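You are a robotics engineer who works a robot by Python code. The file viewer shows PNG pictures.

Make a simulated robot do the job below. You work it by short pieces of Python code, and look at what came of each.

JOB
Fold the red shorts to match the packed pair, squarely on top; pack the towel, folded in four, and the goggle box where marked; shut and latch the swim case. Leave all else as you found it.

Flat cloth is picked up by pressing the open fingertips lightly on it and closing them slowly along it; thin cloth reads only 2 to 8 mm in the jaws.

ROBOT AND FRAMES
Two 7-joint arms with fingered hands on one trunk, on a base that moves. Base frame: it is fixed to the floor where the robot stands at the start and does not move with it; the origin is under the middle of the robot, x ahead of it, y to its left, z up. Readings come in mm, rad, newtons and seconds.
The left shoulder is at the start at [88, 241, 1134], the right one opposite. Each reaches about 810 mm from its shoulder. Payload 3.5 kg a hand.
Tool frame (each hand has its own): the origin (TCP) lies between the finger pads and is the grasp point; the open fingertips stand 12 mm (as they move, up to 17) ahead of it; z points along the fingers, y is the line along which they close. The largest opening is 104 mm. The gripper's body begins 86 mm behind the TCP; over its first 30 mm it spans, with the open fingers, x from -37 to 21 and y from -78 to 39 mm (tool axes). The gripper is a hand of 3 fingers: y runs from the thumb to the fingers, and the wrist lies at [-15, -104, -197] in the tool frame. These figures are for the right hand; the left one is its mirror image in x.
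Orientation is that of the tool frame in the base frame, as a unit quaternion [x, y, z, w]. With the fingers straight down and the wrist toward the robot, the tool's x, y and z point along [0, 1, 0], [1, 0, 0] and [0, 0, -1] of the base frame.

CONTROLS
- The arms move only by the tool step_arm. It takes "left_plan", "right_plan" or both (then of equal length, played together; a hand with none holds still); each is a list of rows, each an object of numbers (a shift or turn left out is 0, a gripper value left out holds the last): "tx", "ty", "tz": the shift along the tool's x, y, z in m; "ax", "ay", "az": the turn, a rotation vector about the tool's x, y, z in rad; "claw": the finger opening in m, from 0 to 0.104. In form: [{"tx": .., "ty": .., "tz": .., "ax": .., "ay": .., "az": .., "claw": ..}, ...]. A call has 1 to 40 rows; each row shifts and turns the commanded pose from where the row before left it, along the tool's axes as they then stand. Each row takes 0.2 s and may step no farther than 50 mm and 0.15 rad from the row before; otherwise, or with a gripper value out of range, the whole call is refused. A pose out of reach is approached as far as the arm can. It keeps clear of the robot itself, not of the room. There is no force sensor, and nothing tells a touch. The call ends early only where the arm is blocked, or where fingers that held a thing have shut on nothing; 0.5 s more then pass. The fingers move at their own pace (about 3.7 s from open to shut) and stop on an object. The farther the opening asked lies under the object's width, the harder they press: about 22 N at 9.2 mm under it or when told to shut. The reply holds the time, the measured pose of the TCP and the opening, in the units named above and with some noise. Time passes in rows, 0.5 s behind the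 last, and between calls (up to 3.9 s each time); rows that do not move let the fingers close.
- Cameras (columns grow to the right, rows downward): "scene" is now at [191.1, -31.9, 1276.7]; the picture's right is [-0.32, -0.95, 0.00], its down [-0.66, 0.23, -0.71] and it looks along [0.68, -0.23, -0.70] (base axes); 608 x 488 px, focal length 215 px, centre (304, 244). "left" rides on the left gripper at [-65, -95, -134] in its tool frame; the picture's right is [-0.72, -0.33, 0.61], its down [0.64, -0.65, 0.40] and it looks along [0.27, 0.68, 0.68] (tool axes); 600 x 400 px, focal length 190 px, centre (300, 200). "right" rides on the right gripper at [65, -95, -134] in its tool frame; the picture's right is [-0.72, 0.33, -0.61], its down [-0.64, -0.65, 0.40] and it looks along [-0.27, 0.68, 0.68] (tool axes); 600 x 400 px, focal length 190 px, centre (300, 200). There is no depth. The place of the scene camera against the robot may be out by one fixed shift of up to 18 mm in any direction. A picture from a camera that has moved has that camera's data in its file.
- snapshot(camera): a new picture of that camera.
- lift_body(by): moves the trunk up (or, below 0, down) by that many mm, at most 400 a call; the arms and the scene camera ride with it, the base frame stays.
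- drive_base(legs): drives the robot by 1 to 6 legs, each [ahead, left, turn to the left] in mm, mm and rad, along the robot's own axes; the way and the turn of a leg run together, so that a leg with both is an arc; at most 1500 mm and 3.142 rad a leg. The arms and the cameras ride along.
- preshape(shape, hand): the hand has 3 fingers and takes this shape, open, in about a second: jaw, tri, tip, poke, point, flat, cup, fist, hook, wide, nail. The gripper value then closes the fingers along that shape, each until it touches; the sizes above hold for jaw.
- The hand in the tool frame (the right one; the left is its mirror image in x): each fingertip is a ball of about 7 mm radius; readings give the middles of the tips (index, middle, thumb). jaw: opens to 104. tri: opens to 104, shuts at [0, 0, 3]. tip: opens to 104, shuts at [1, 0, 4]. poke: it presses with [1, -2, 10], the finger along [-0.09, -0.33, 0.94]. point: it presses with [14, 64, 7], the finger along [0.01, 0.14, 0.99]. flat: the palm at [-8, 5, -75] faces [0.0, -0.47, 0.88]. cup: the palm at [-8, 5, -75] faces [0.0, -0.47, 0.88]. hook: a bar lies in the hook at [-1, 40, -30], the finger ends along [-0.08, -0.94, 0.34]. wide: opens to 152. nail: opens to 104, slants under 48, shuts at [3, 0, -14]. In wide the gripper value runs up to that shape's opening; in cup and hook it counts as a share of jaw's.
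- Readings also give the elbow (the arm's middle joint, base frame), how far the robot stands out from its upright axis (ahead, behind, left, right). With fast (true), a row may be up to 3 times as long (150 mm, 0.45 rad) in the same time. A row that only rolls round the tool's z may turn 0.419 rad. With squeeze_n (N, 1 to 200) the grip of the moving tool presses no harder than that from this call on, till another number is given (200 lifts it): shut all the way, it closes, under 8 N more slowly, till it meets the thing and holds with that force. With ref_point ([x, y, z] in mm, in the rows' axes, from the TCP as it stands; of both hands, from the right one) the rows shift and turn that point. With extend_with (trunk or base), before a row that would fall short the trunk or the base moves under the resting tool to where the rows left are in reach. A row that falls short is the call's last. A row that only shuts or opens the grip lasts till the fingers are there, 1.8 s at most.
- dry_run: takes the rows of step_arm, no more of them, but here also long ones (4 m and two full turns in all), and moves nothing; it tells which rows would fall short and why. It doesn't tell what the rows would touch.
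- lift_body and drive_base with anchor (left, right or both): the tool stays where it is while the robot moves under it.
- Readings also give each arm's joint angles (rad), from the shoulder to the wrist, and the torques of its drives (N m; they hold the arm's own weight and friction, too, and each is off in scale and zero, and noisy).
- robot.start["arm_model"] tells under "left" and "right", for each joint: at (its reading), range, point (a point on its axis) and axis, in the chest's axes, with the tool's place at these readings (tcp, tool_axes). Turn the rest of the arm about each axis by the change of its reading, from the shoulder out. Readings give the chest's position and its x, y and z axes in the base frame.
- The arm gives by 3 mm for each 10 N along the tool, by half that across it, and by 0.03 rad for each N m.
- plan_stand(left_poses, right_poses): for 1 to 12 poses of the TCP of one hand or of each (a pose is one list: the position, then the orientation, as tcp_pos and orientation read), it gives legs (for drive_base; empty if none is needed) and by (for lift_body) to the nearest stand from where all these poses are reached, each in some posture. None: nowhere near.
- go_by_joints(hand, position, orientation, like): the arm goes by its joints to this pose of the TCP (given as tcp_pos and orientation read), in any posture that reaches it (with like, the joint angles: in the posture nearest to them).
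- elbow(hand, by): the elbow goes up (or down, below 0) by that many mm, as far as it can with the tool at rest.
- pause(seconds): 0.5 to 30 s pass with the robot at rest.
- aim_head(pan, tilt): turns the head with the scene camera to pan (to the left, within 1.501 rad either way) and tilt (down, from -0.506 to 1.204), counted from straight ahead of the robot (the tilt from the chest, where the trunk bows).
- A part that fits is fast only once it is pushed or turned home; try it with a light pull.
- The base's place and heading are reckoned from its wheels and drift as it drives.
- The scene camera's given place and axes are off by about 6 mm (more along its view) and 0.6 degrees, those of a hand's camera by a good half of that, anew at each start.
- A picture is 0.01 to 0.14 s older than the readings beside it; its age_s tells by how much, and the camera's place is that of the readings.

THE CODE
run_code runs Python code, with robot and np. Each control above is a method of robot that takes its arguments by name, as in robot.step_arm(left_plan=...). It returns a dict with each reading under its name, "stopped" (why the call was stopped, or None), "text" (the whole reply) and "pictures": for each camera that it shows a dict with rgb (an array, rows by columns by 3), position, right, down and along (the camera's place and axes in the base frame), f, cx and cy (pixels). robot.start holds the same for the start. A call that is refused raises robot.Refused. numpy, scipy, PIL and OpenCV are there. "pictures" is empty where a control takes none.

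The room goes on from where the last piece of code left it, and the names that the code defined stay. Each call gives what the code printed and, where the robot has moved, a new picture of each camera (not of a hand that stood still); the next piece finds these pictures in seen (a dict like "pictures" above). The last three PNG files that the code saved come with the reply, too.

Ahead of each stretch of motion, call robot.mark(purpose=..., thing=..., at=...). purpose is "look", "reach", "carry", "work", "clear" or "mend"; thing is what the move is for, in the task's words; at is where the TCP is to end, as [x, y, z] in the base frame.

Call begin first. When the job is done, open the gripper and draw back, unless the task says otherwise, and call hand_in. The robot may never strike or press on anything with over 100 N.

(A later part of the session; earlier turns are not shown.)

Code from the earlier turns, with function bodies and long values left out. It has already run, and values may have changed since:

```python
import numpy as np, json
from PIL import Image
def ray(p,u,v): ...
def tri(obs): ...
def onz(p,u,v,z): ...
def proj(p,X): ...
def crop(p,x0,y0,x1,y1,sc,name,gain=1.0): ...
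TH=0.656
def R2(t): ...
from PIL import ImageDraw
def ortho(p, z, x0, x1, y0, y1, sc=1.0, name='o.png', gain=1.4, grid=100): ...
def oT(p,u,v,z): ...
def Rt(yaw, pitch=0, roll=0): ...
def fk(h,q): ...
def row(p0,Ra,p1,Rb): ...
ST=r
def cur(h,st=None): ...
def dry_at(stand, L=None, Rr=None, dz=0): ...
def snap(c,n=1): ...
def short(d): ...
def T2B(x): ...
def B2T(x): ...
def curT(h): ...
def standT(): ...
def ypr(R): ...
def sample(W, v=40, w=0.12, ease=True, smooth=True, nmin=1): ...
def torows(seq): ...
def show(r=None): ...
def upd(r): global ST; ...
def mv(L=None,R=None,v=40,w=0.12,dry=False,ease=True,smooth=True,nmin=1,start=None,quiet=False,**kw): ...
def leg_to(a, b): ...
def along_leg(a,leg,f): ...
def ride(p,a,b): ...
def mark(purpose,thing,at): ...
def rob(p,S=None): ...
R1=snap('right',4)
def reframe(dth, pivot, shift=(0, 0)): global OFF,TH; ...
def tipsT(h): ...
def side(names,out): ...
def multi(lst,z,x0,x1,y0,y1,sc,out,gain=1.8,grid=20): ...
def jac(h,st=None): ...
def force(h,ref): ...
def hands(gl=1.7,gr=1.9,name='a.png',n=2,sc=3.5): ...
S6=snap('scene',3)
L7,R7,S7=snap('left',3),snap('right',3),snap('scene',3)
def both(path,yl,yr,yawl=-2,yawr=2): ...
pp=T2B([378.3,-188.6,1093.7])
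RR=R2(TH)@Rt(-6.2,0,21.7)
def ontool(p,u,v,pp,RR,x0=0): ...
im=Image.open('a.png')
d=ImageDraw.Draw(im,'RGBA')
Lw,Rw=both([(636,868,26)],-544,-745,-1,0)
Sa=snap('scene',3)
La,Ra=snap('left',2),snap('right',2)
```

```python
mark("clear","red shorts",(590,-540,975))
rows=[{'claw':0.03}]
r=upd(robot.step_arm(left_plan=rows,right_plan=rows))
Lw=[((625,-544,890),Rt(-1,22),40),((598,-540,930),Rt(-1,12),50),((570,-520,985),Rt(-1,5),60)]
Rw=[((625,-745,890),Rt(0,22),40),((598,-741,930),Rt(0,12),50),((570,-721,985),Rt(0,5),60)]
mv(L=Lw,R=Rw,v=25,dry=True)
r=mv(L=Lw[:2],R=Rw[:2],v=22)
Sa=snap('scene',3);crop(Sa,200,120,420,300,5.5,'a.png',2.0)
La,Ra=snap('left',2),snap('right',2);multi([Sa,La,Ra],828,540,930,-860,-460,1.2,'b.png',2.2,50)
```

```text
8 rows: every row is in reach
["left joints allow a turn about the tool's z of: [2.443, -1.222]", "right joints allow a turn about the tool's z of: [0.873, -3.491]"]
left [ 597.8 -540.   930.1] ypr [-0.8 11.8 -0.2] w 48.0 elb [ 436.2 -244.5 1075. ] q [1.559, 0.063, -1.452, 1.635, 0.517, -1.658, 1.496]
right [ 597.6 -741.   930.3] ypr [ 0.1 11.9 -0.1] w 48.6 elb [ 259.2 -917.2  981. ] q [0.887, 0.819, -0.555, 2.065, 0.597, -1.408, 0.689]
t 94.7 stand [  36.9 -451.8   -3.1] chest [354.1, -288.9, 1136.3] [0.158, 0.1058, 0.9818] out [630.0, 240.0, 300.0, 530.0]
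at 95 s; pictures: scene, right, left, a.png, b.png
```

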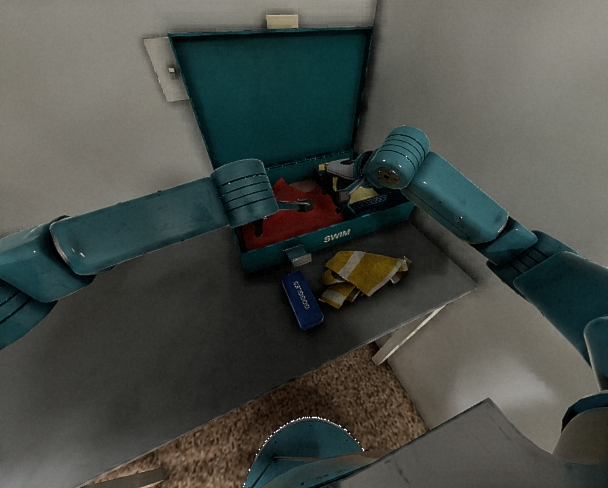

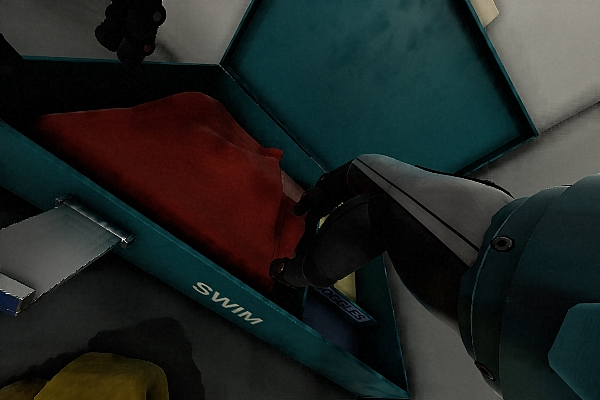

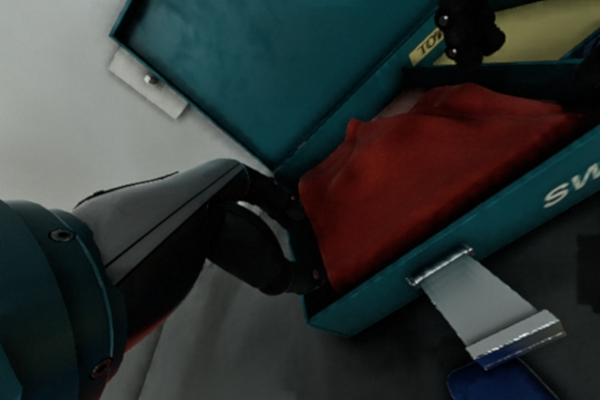

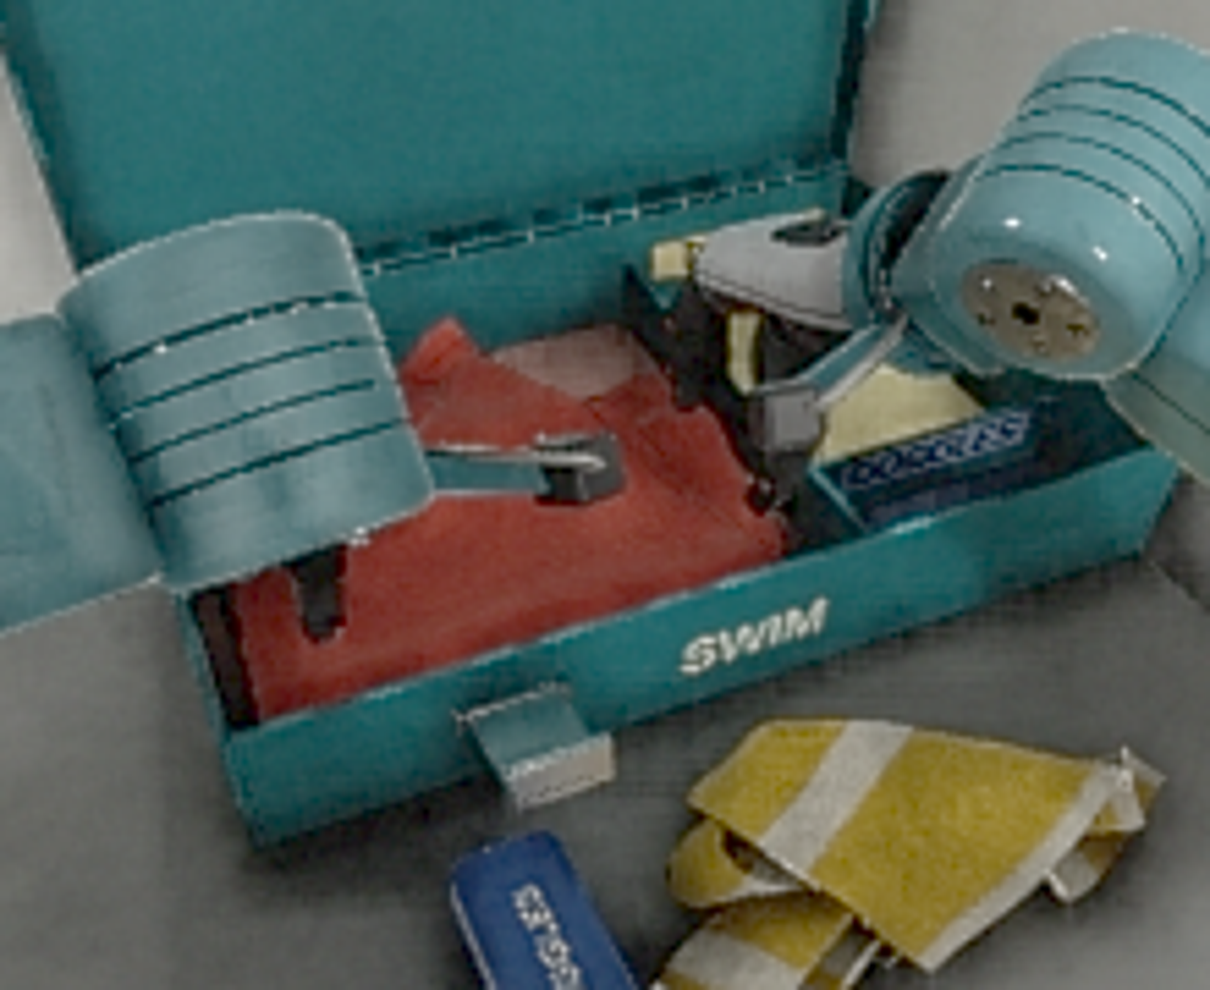

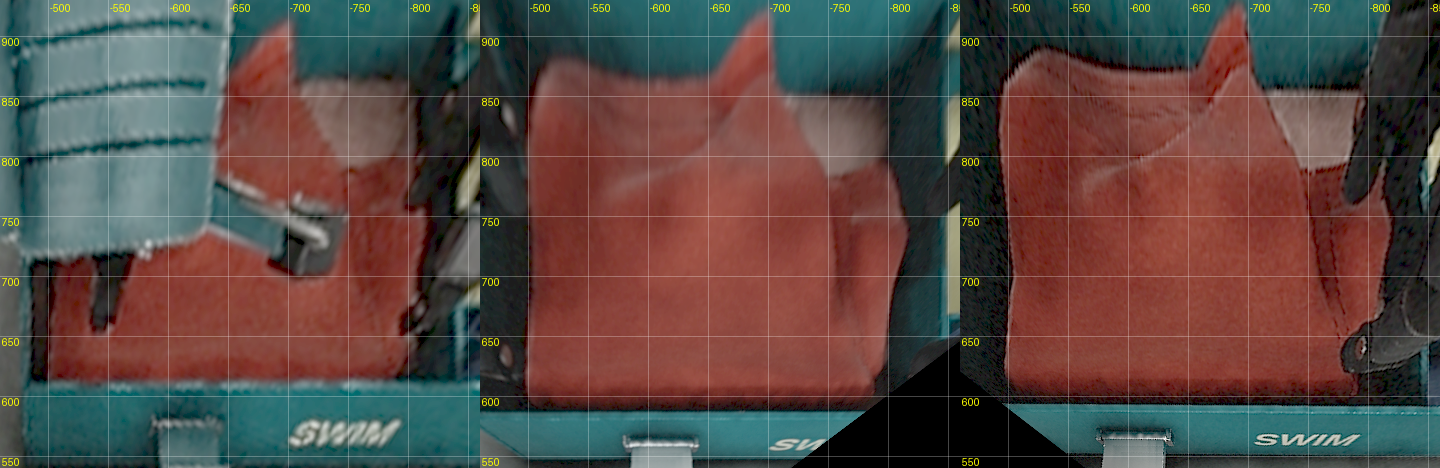

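```python
crop(La,270,50,600,330,4,'b.png',2.3);crop(Ra,20,60,340,320,4,'c.png',2.5)
for n,o in dict(tip=[(Sa,200+452/5.5,120+317/5.5),(La,353,118.5),(Ra,281,150)]).items():
    x,e=tri(o);print(n,B2T(x),e)
multi([La,Ra],845,540,930,-860,-460,1.7,'a.png',2.4,50)
```

```text
tip [ 863.1 -688.8  856.3] [2.3 3.6 1.8]
at 95 s; pictures: b.png, c.png, a.png
```

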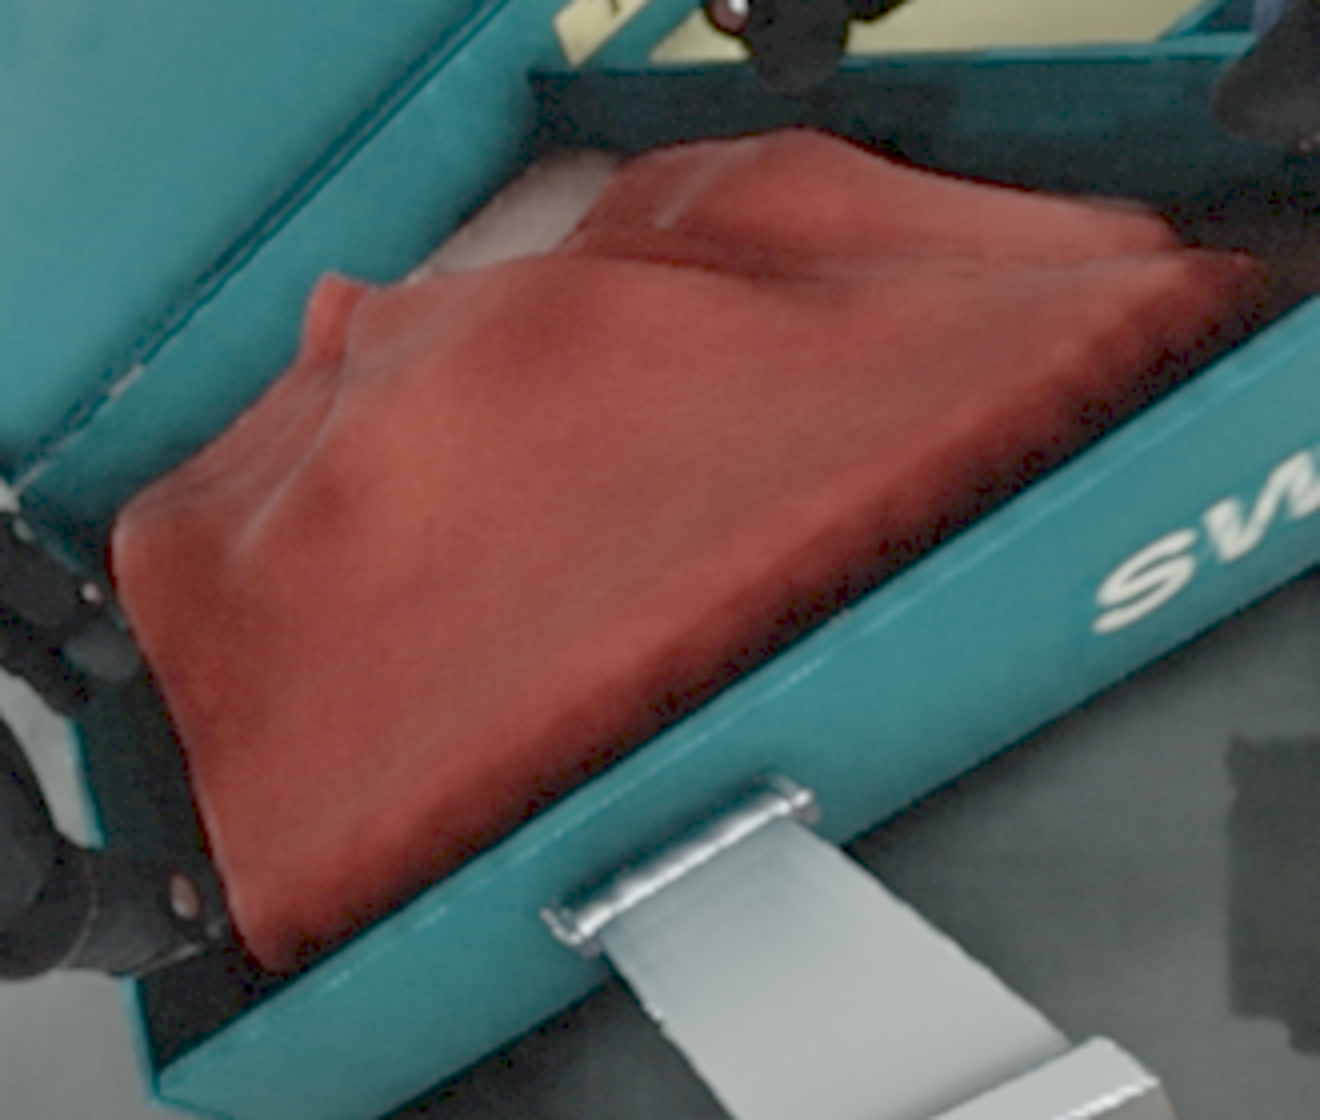

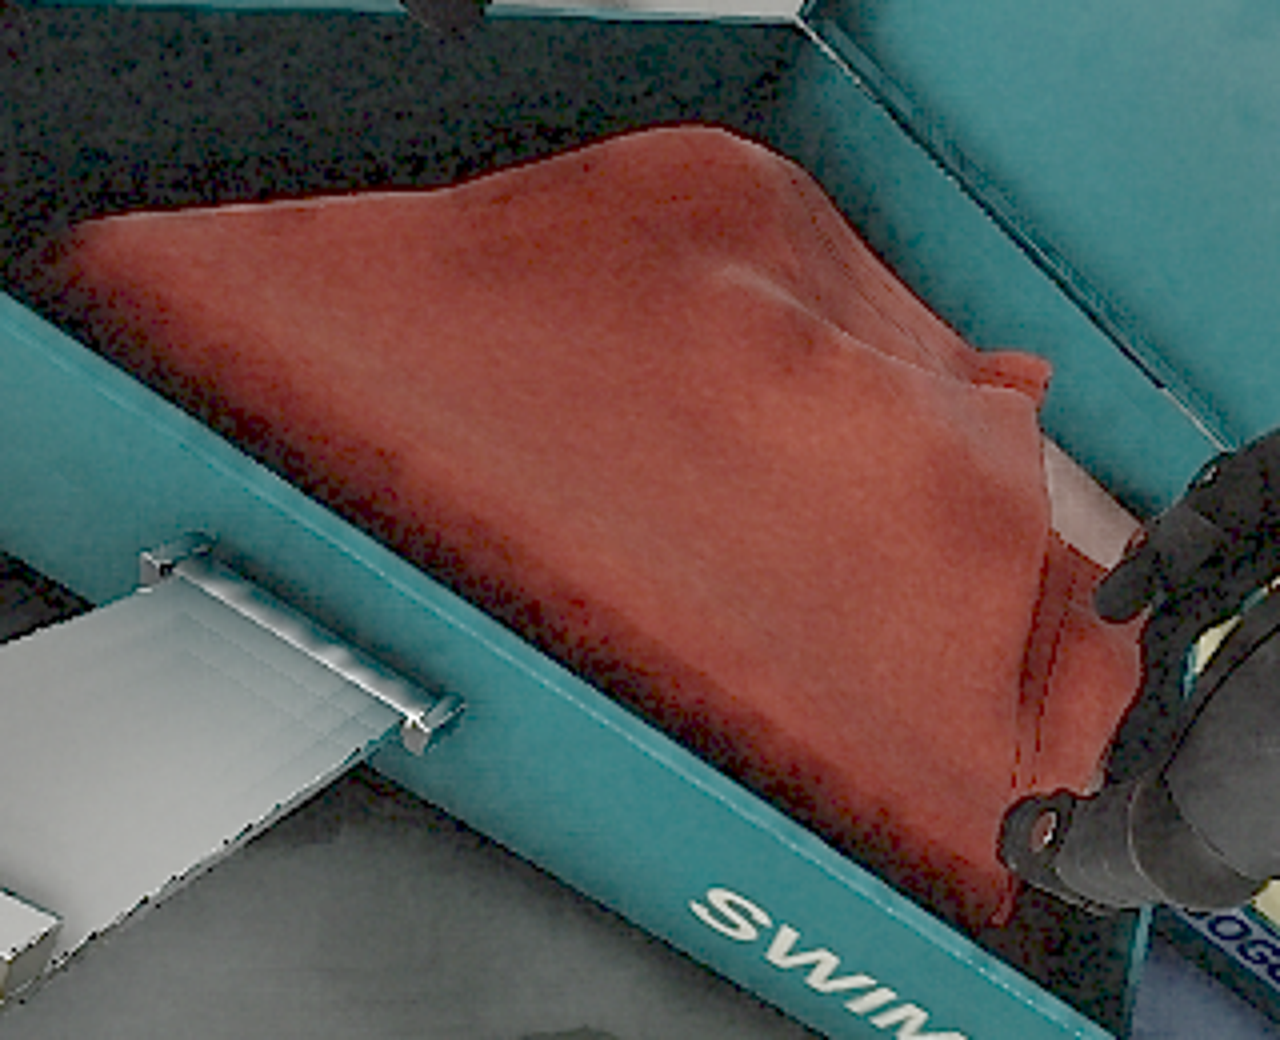

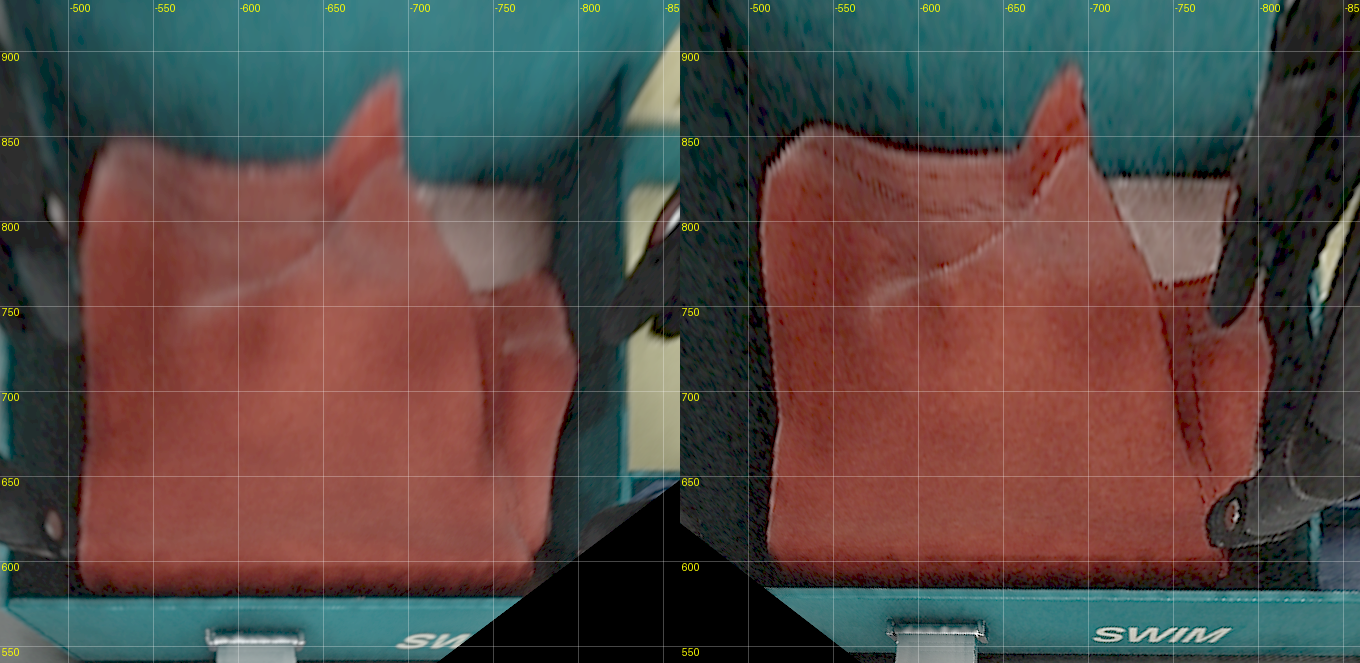

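```python
crop(Sa,305,235,425,320,10,'a.png',2.0)
multi([Sa,S7,R1],805,340,560,-920,-600,1.45,'b.png',1.8,50)
D=(10,-330,-3)
for yw in(0,-20,-40,20):
    print(yw,short(dry_at(D,Rr=[((470,-680,940),Rt(yw)),((395,-740,900),Rt(yw)),((395,-740,812),Rt(yw)),((430,-700,1100),Rt(yw,20)),((520,-450,1320),Rt(10,45))])))
```

```text
0 every row is in reach
-20 right hand would fall short: row 4, 5 (row 4: joint 4 at its end (1 is at the shoulder); short by 195.0 mm and 0.227 rad; another posture of the arm reaches the last pose; with extend_with the robot looks for a place from which the rows are in reach)
-40 right hand would fall short: row 4, 5 (row 4: joint 4 at its end (1 is at the shoulder); short by 203.0 mm and 0.244 rad; another posture of the arm reaches the last pose; with extend_with the robot looks for a place from which the rows are in reach)
20 every row is in reach
at 95 s; pictures: scene, a.png, b.png
```

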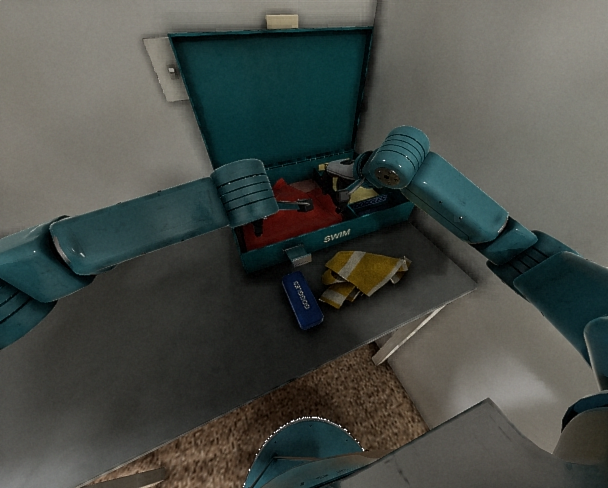

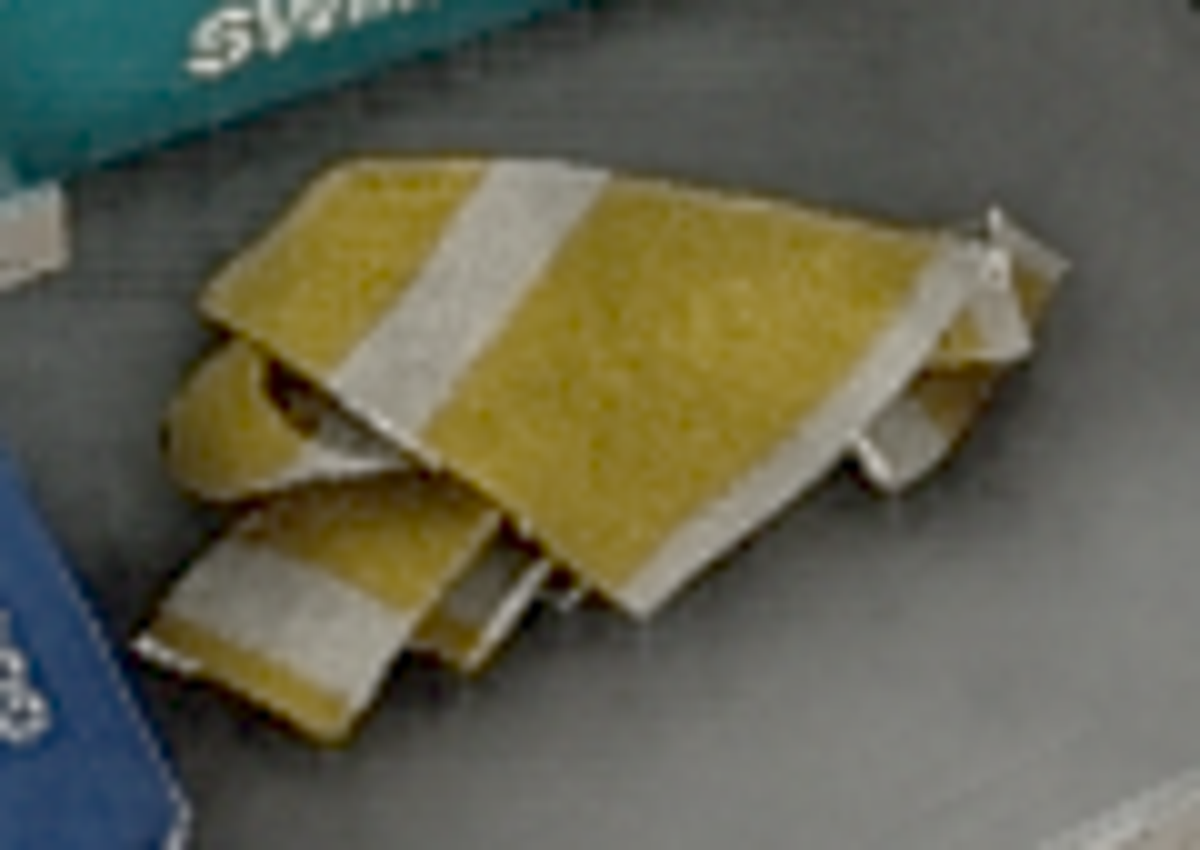

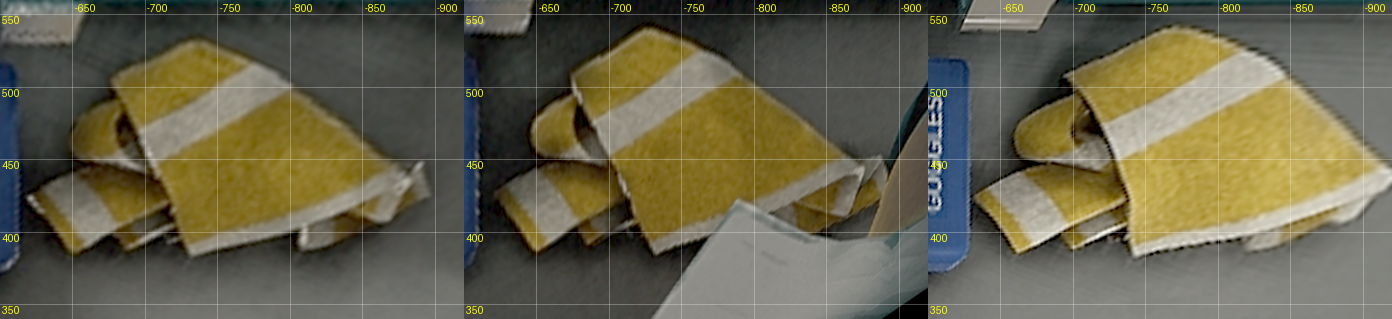

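```python
mark("reach","towel",(398,-741,812))
r=upd(robot.drive_base(legs=[leg_to(standT(),D)]));show()
Lw=[((540,-330,965),Rt(-20,20),50),((490,-250,1000),Rt(-40,30),50)]
Rw=[((480,-665,950),Rt(-5,5),44),((385,-725,905),Rt(-10,0),44)]
mv(L=Lw,R=Rw,dry=True)
r=mv(L=Lw,R=Rw)
Rt1=snap('right',4);St1=snap('scene',3);Lt1=snap('left',2)
crop(Rt1,120,60,420,340,4,'a.png',2.0)
```

```text
left [ 571.1 -419.3  929.8] ypr [-0.7 11.9 -0.1] w 48.0 elb [ 408.3 -123.4 1075. ] q [1.559, 0.063, -1.452, 1.634, 0.517, -1.656, 1.496]
right [ 571.3 -620.1  930. ] ypr [ 0.3 11.9  0. ] w 48.6 elb [ 233.5 -796.6  981. ] q [0.887, 0.819, -0.555, 2.065, 0.595, -1.408, 0.689]
t 96.4 stand [  12.3 -334.6   -3. ] chest [260.3, -209.4, 1136.3] [0.1579, 0.1059, 0.9818] out [630.0, 240.0, 300.0, 530.0]
8 rows: every row is in reach
["left joints allow a turn about the tool's z of: [0.349, 0.0]", "right joints allow a turn about the tool's z of: [0.0, -4.014]"]
left [ 489.9 -249.4 1000.5] ypr [-39.9  29.9  -0.1] w 48.0 elb [ 280.8  152.8 1102. ] q [1.541, 1.121, -1.384, 2.482, 0.564, -0.833, 1.063]
right [ 384.7 -724.2  905.4] ypr [-10.    0.    0.2] w 43.6 elb [  49.  -855.5 1016. ] q [-0.223, 1.134, 0.496, 2.489, 0.901, -1.442, 0.763]
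t 98.8 stand [  12.2 -334.2   -3. ] chest [260.1, -208.7, 1135.4] [0.1585, 0.1065, 0.9816] out [520.0, 240.0, 560.0, 600.0]
at 99 s; pictures: scene, right, left, a.png
```

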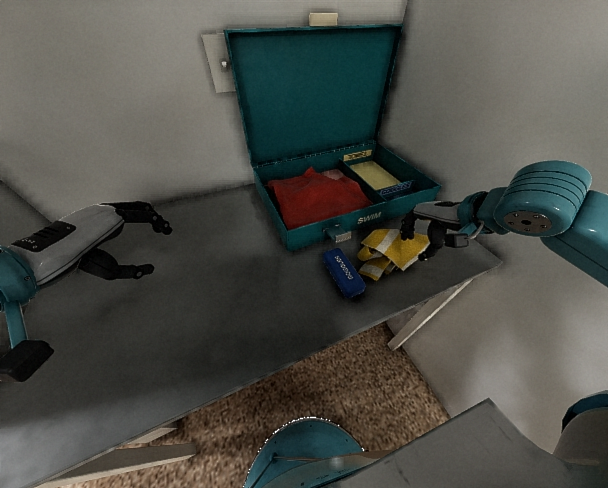

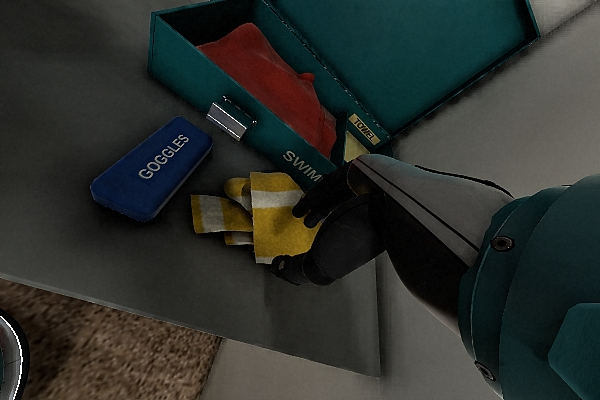

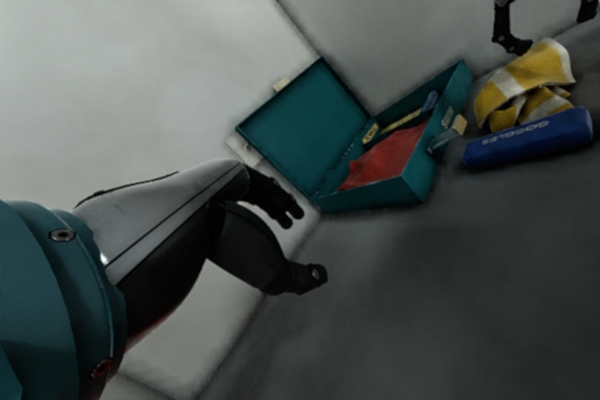

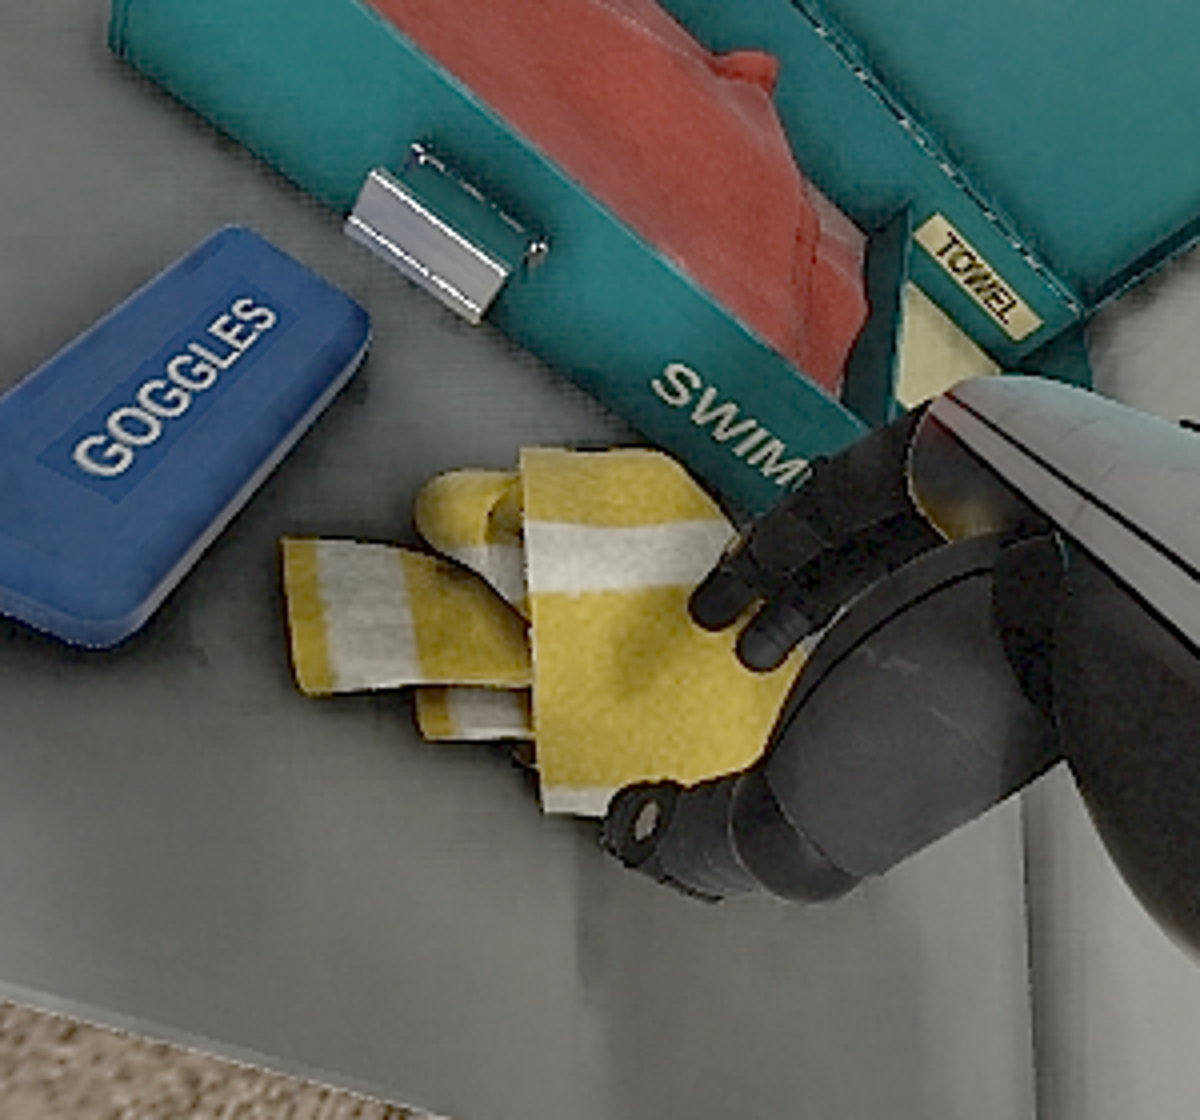

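```python
crop(Lt1,460,20,600,170,7,'a.png',2.0);crop(St1,340,215,450,295,10,'b.png',2.0)
multi([Rt1,St1],802,290,600,-880,-460,1.7,'c.png',2.0,50)
```

```text
at 99 s; pictures: a.png, b.png, c.png
```

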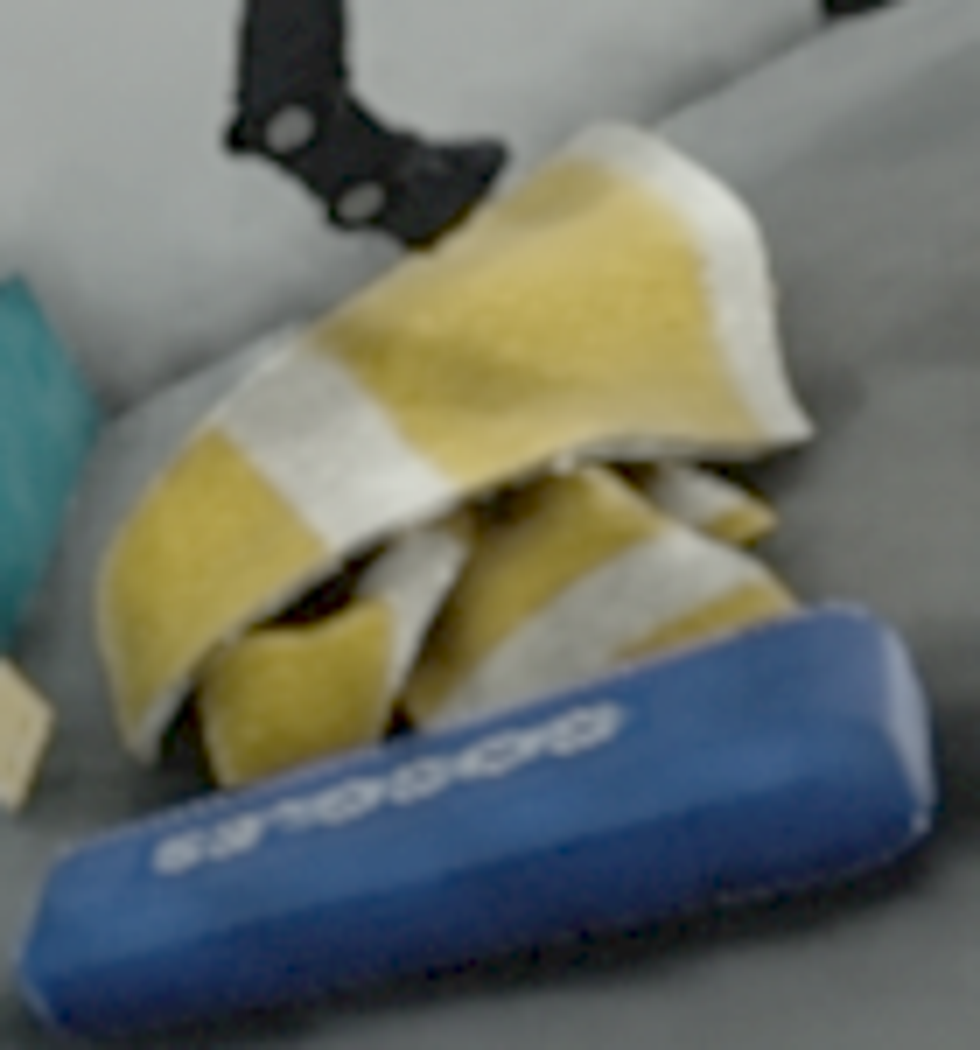

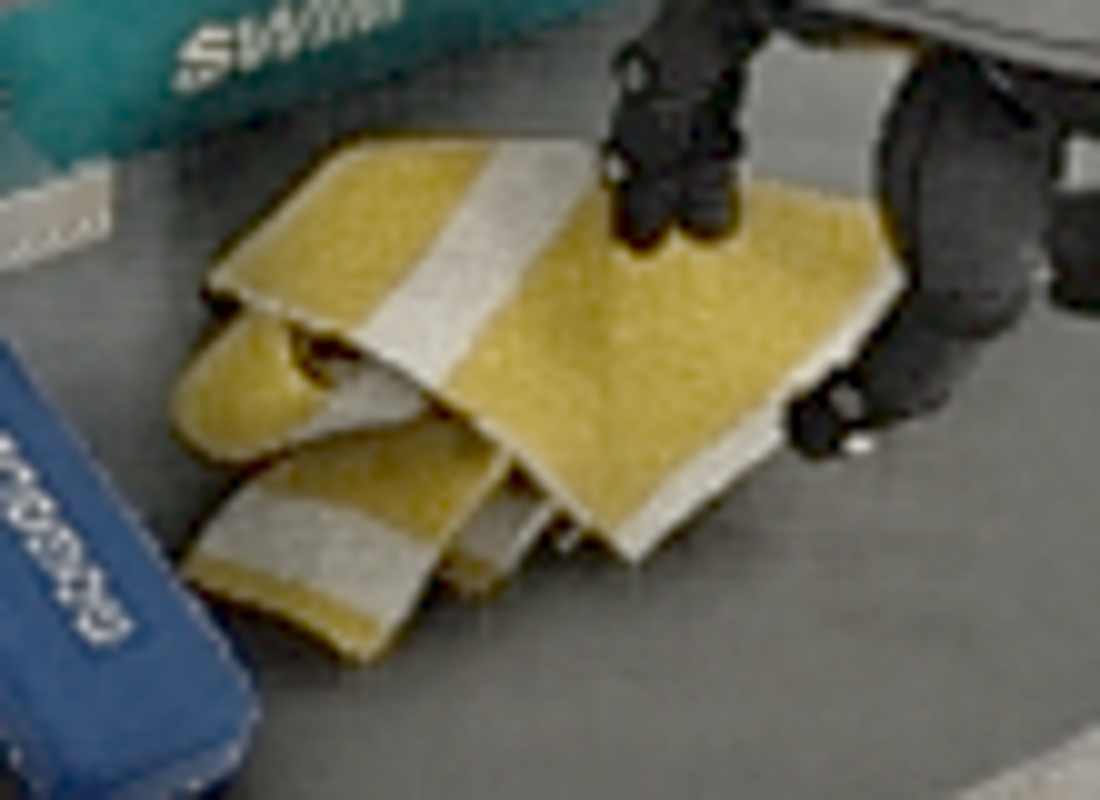

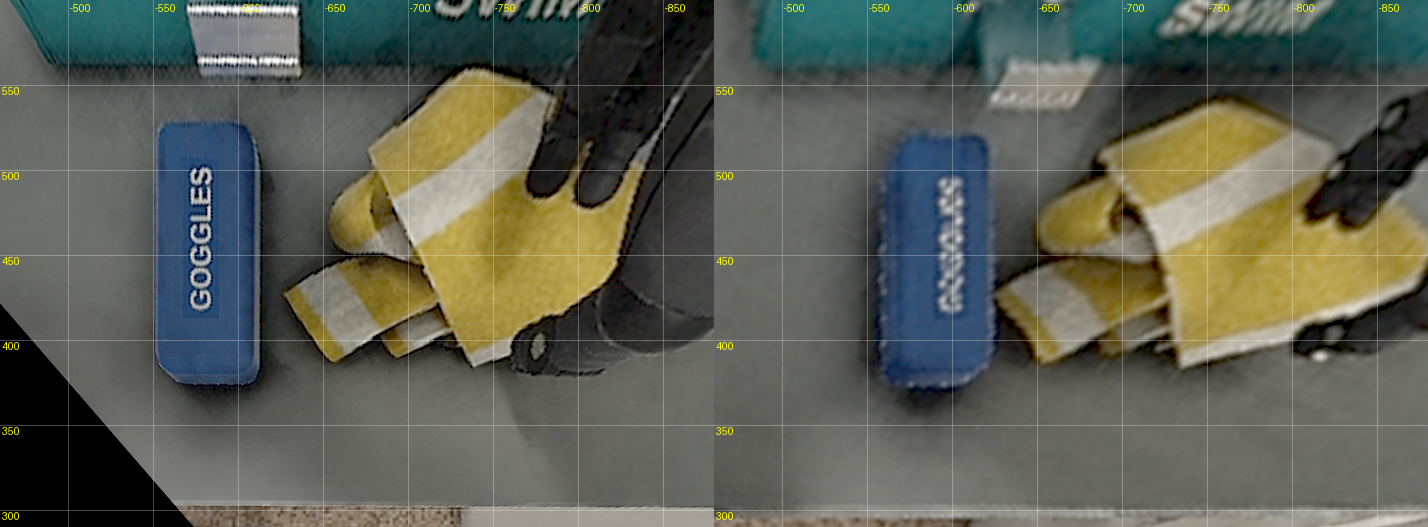

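```python
o=dict(B=[(Rt1,120+543/4,60+812/4),(Lt1,460+815/7,20+436/7),(St1,340+63.5,215+56.6)],
hem=[(Rt1,120+541/4,60+785/4),(Lt1,460+762/7,20+443/7),(St1,340+61,215+53.5)],
st1=[(Rt1,120+528/4,60+595/4),(Lt1,460+452/7,20+492/7),(St1,340+43.3,215+39.2)],
st2=[(Rt1,120+525/4,60+520/4),(Lt1,460+335/7,20+555/7),(St1,340+35.8,215+34)])
for n,v in o.items():
    x,e=tri(v);print(n,B2T(x),e)
# left edge of the top layer: rays of the left camera met with the edge's plane seen from the right camera
o1,d1=ray(Rt1,120+543/4,60+812/4);_,d2=ray(Rt1,120+528/4,60+595/4);nn=np.cross(d1,d2)
for u,v in[(815,436),(762,443),(700,445),(640,437),(600,440),(540,460),(452,492)]:
    o2,d=ray(Lt1,460+u/7,20+v/7);print(B2T(o2+d*((o1-o2)@nn)/(d@nn)))
```

```text
B [ 384.2 -737.9  799.7] [1.1 0.6 1.3]
hem [ 390.4 -732.   806.6] [0.5 0.6 1. ]
st1 [ 427.3 -692.3  844.4] [1.2 0.9 1.8]
st2 [ 447.  -681.4  847.4] [0.9 1.  0.7]
[ 383.9 -739.8  799.1]
[ 390.  -732.9  806.1]
[ 396.7 -723.9  816.3]
[ 402.5 -713.8  829.2]
[ 406.9 -708.2  835.2]
[ 414.9 -701.9  839.5]
[ 427.1 -692.7  845.2]
at 99 s; pictures: none, as the robot has not moved
```

```python
mark("reach","towel",(381,-747,808))
Rw=[((383,-744,865),Rt(-6),30),((381,-747,820),Rt(-6),30)]
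mv(R=Rw,v=22,dry=True)
r=mv(R=Rw,v=22);ref=ST
Rt2=snap('right',3);Lt2=snap('left',2)
crop(Rt2,200,140,400,330,6,'a.png',2.0);crop(Lt2,460,20,600,170,7,'b.png',2.0);print(tipsT('right'))
```

```text
6 rows: every row is in reach
["right joints allow a turn about the tool's z of: [1.047, -3.84]"]
left [ 489.7 -249.2 1000.6] ypr [-39.9  29.9  -0.1] w 48.0 elb [ 280.   153.4 1102. ] q [1.541, 1.121, -1.384, 2.482, 0.564, -0.833, 1.065]
right [ 380.9 -747.1  821.8] ypr [-5.9  0.2 -0.3] w 27.7 elb [   9.5 -828.2  979. ] q [-0.367, 0.96, 0.415, 2.342, 0.74, -1.19, 0.503]
t 100.6 stand [  12.2 -334.2   -3. ] chest [259.6, -208.7, 1135.5] [0.158, 0.1065, 0.9817] out [520.0, 240.0, 560.0, 570.0]
[[ 402.1 -743.7  818.6]
 [ 401.2 -760.2  818.1]
 [ 358.2 -744.9  818.1]]
at 101 s; pictures: scene, right, a.png, b.png
```

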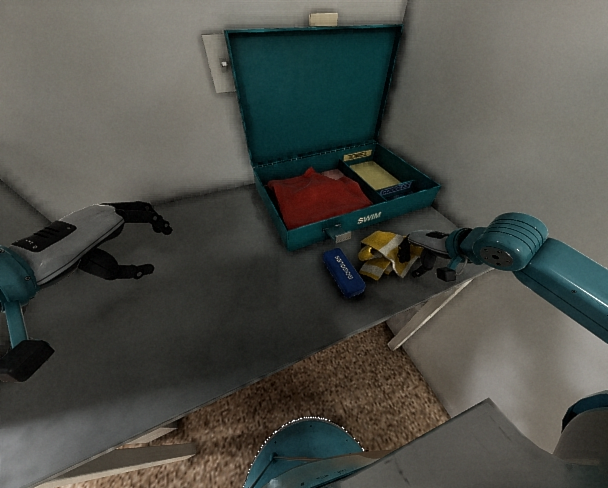

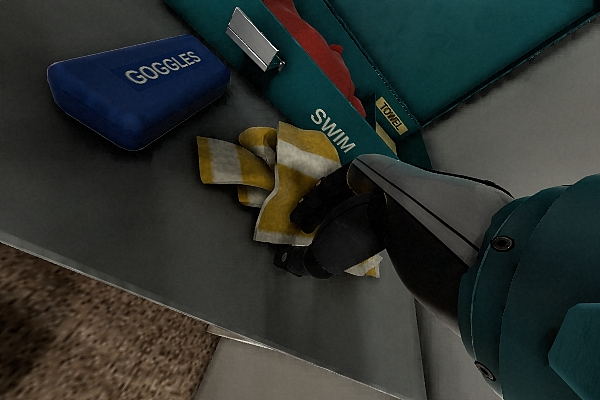

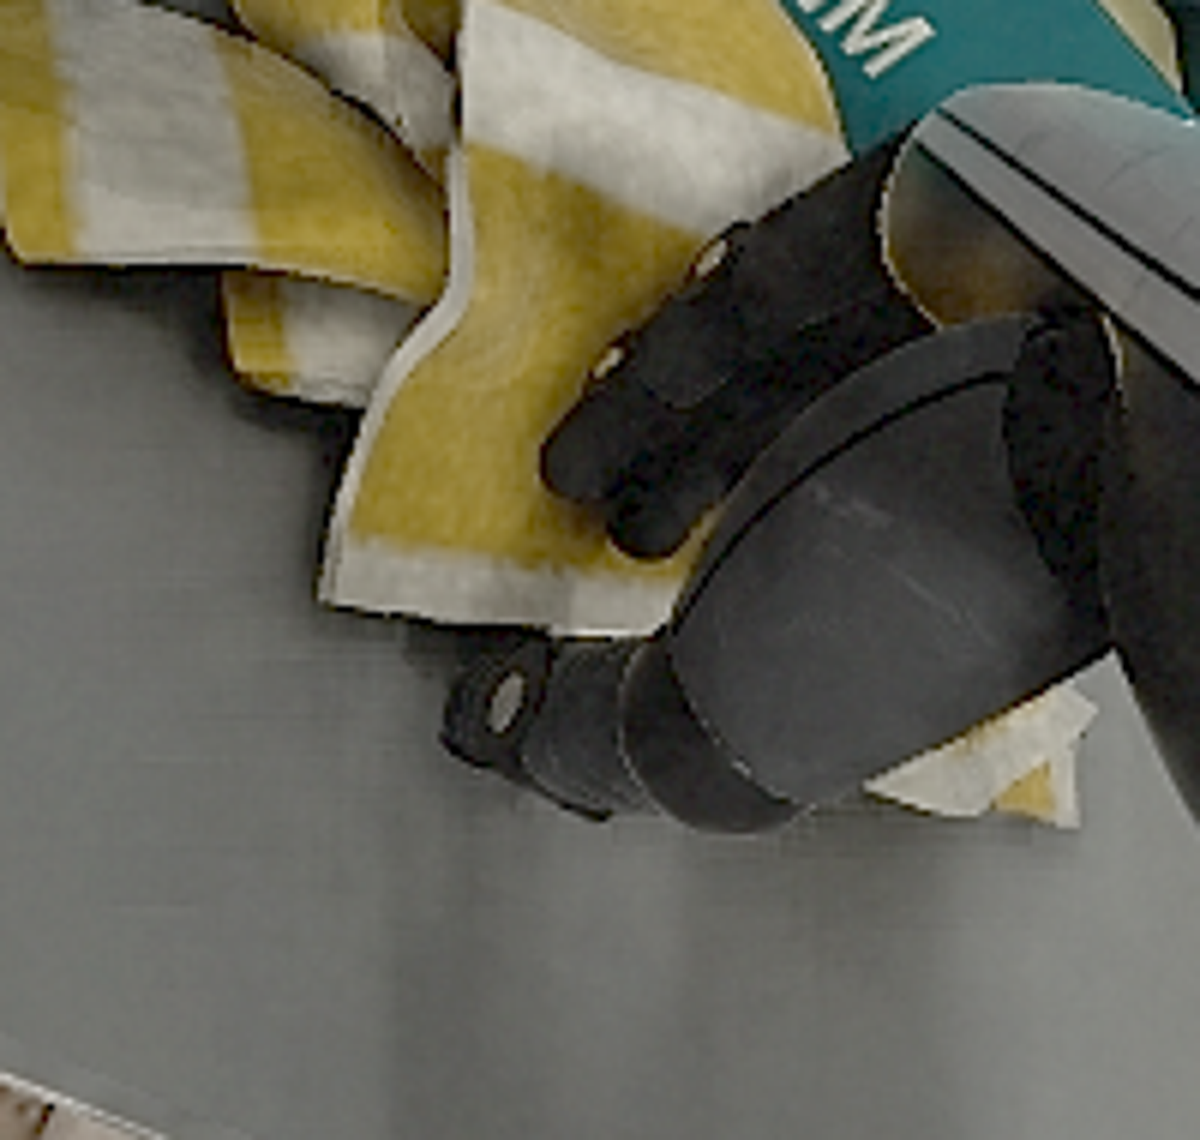

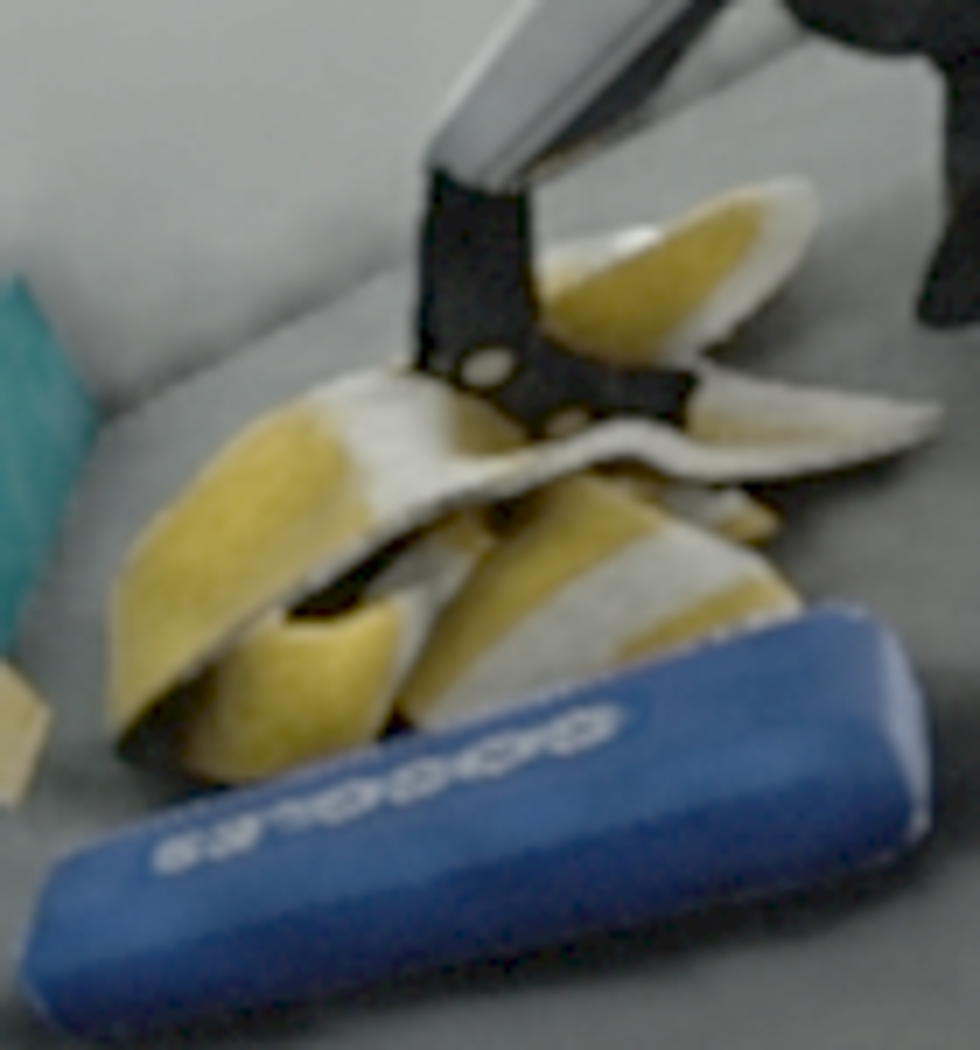

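```python
St2=snap('scene',3);crop(St2,350,215,460,295,10,'a.png',2.0)
x,e=tri([(Rt2,200+320/6,140+600/6),(Lt2,460+942/7,20+410/7)]);print('B',B2T(x),e)
o1,d1=ray(Rt2,200+320/6,140+600/6);_,d2=ray(Rt2,200+660/6,140+637/6);nn=np.cross(d1,d2)
for u,v in[(942,410),(880,398),(820,385),(760,372),(715,360)]:
    o2,d=ray(Lt2,460+u/7,20+v/7);print(B2T(o2+d*((o1-o2)@nn)/(d@nn)))
print(force('right',r))
```

```text
B [ 366.3 -719.1  803.9] [0.2 0.2]
[ 366.5 -719.8  803.7]
[ 374.  -736.4  804. ]
[ 381.9 -754.   804.6]
[ 390.5 -773.2  805.2]
[ 397.4 -789.   806.3]
[0. 0. 0.]
at 101 s; pictures: a.png
```

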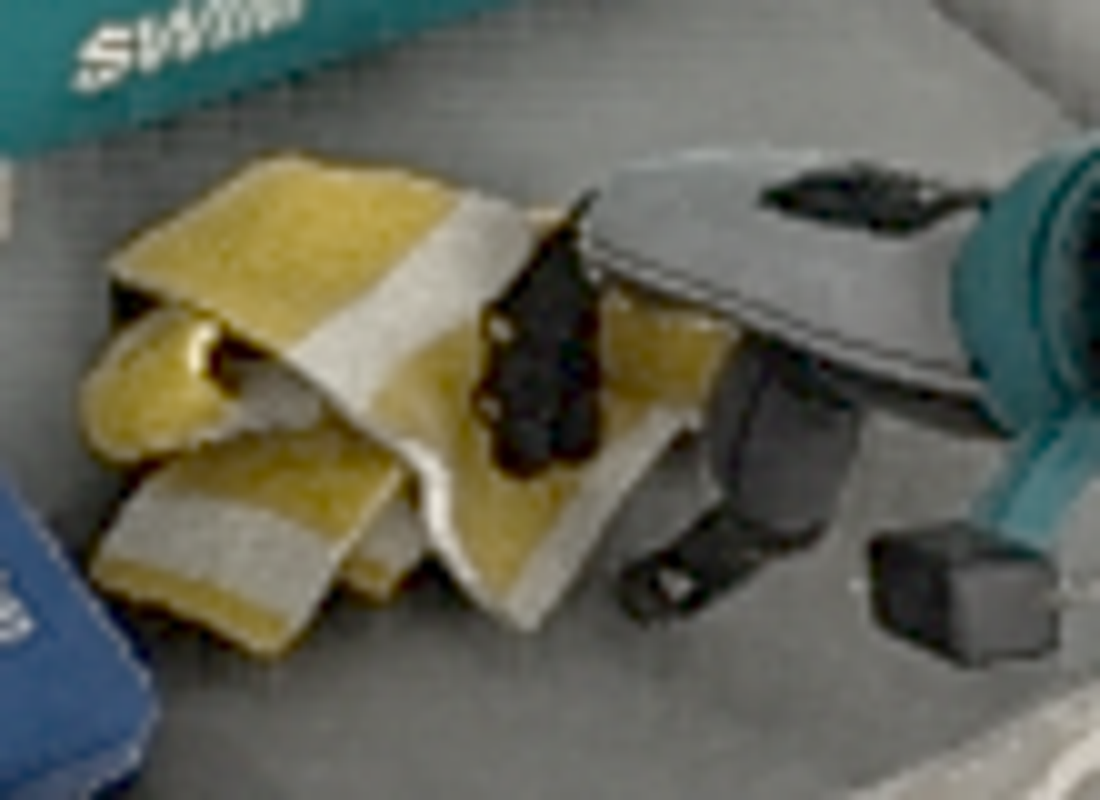

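```python
mark("work","towel",(362,-735,850))
st0={'right':(np.array([381,-747,820.]),Rt(-6))}
Rw=[((362,-745,821),Rt(-6),30),((348,-743,822),Rt(-6),30),((350,-738,848),Rt(-16),46),((358,-730,858),Rt(-30),46)]
mv(R=Rw,v=12,dry=True,start=st0)
r=mv(R=Rw,v=12,start=st0)
Rt2=snap('right',3);Lt2=snap('left',2)
crop(Rt2,180,120,400,340,5,'a.png',2.0);crop(Lt2,460,20,600,170,7,'b.png',2.0);print(tipsT('right'))
multi([Rt2],803,290,500,-880,-640,4,'c.png',2.0,20)
```

```text
9 rows: right hand would fall short: row 7, 8 (row 7: joint 4 at its end (1 is at the shoulder); short by 9.0 mm and 0.122 rad; the last pose is in reach with the trunk moved by 50.0 mm; with extend_with the robot looks for a place from which the rows are in reach)
['right hand out of reach, approached as far as the arm can: row 7 (row 7: joint 4 at its end (1 is at the shoulder); short by 9.0 mm and 0.122 rad)', "right joints allow a turn about the tool's z of: [0.0, -4.014]"]
left [ 489.9 -249.4 1000.6] ypr [-39.9  29.9  -0.1] w 48.0 elb [ 280.   153.4 1103. ] q [1.536, 1.119, -1.386, 2.48, 0.559, -0.831, 1.065]
right [ 351.7 -739.6  846.4] ypr [-15.6  -0.3  -0.1] w 42.9 elb [  -6.9 -818.4  974. ] q [-0.419, 0.901, 0.508, 2.508, 0.665, -1.379, 0.689]
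t 102.4 stand [  12.2 -334.2   -3. ] chest [259.7, -209.0, 1136.6] [0.1574, 0.1058, 0.9818] out [520.0, 240.0, 560.0, 560.0]
[[ 381.9 -742.1  842.1]
 [ 377.6 -757.9  842.5]
 [ 322.1 -731.3  843.2]]
at 102 s; pictures: scene, right, a.png, b.png, c.png
```

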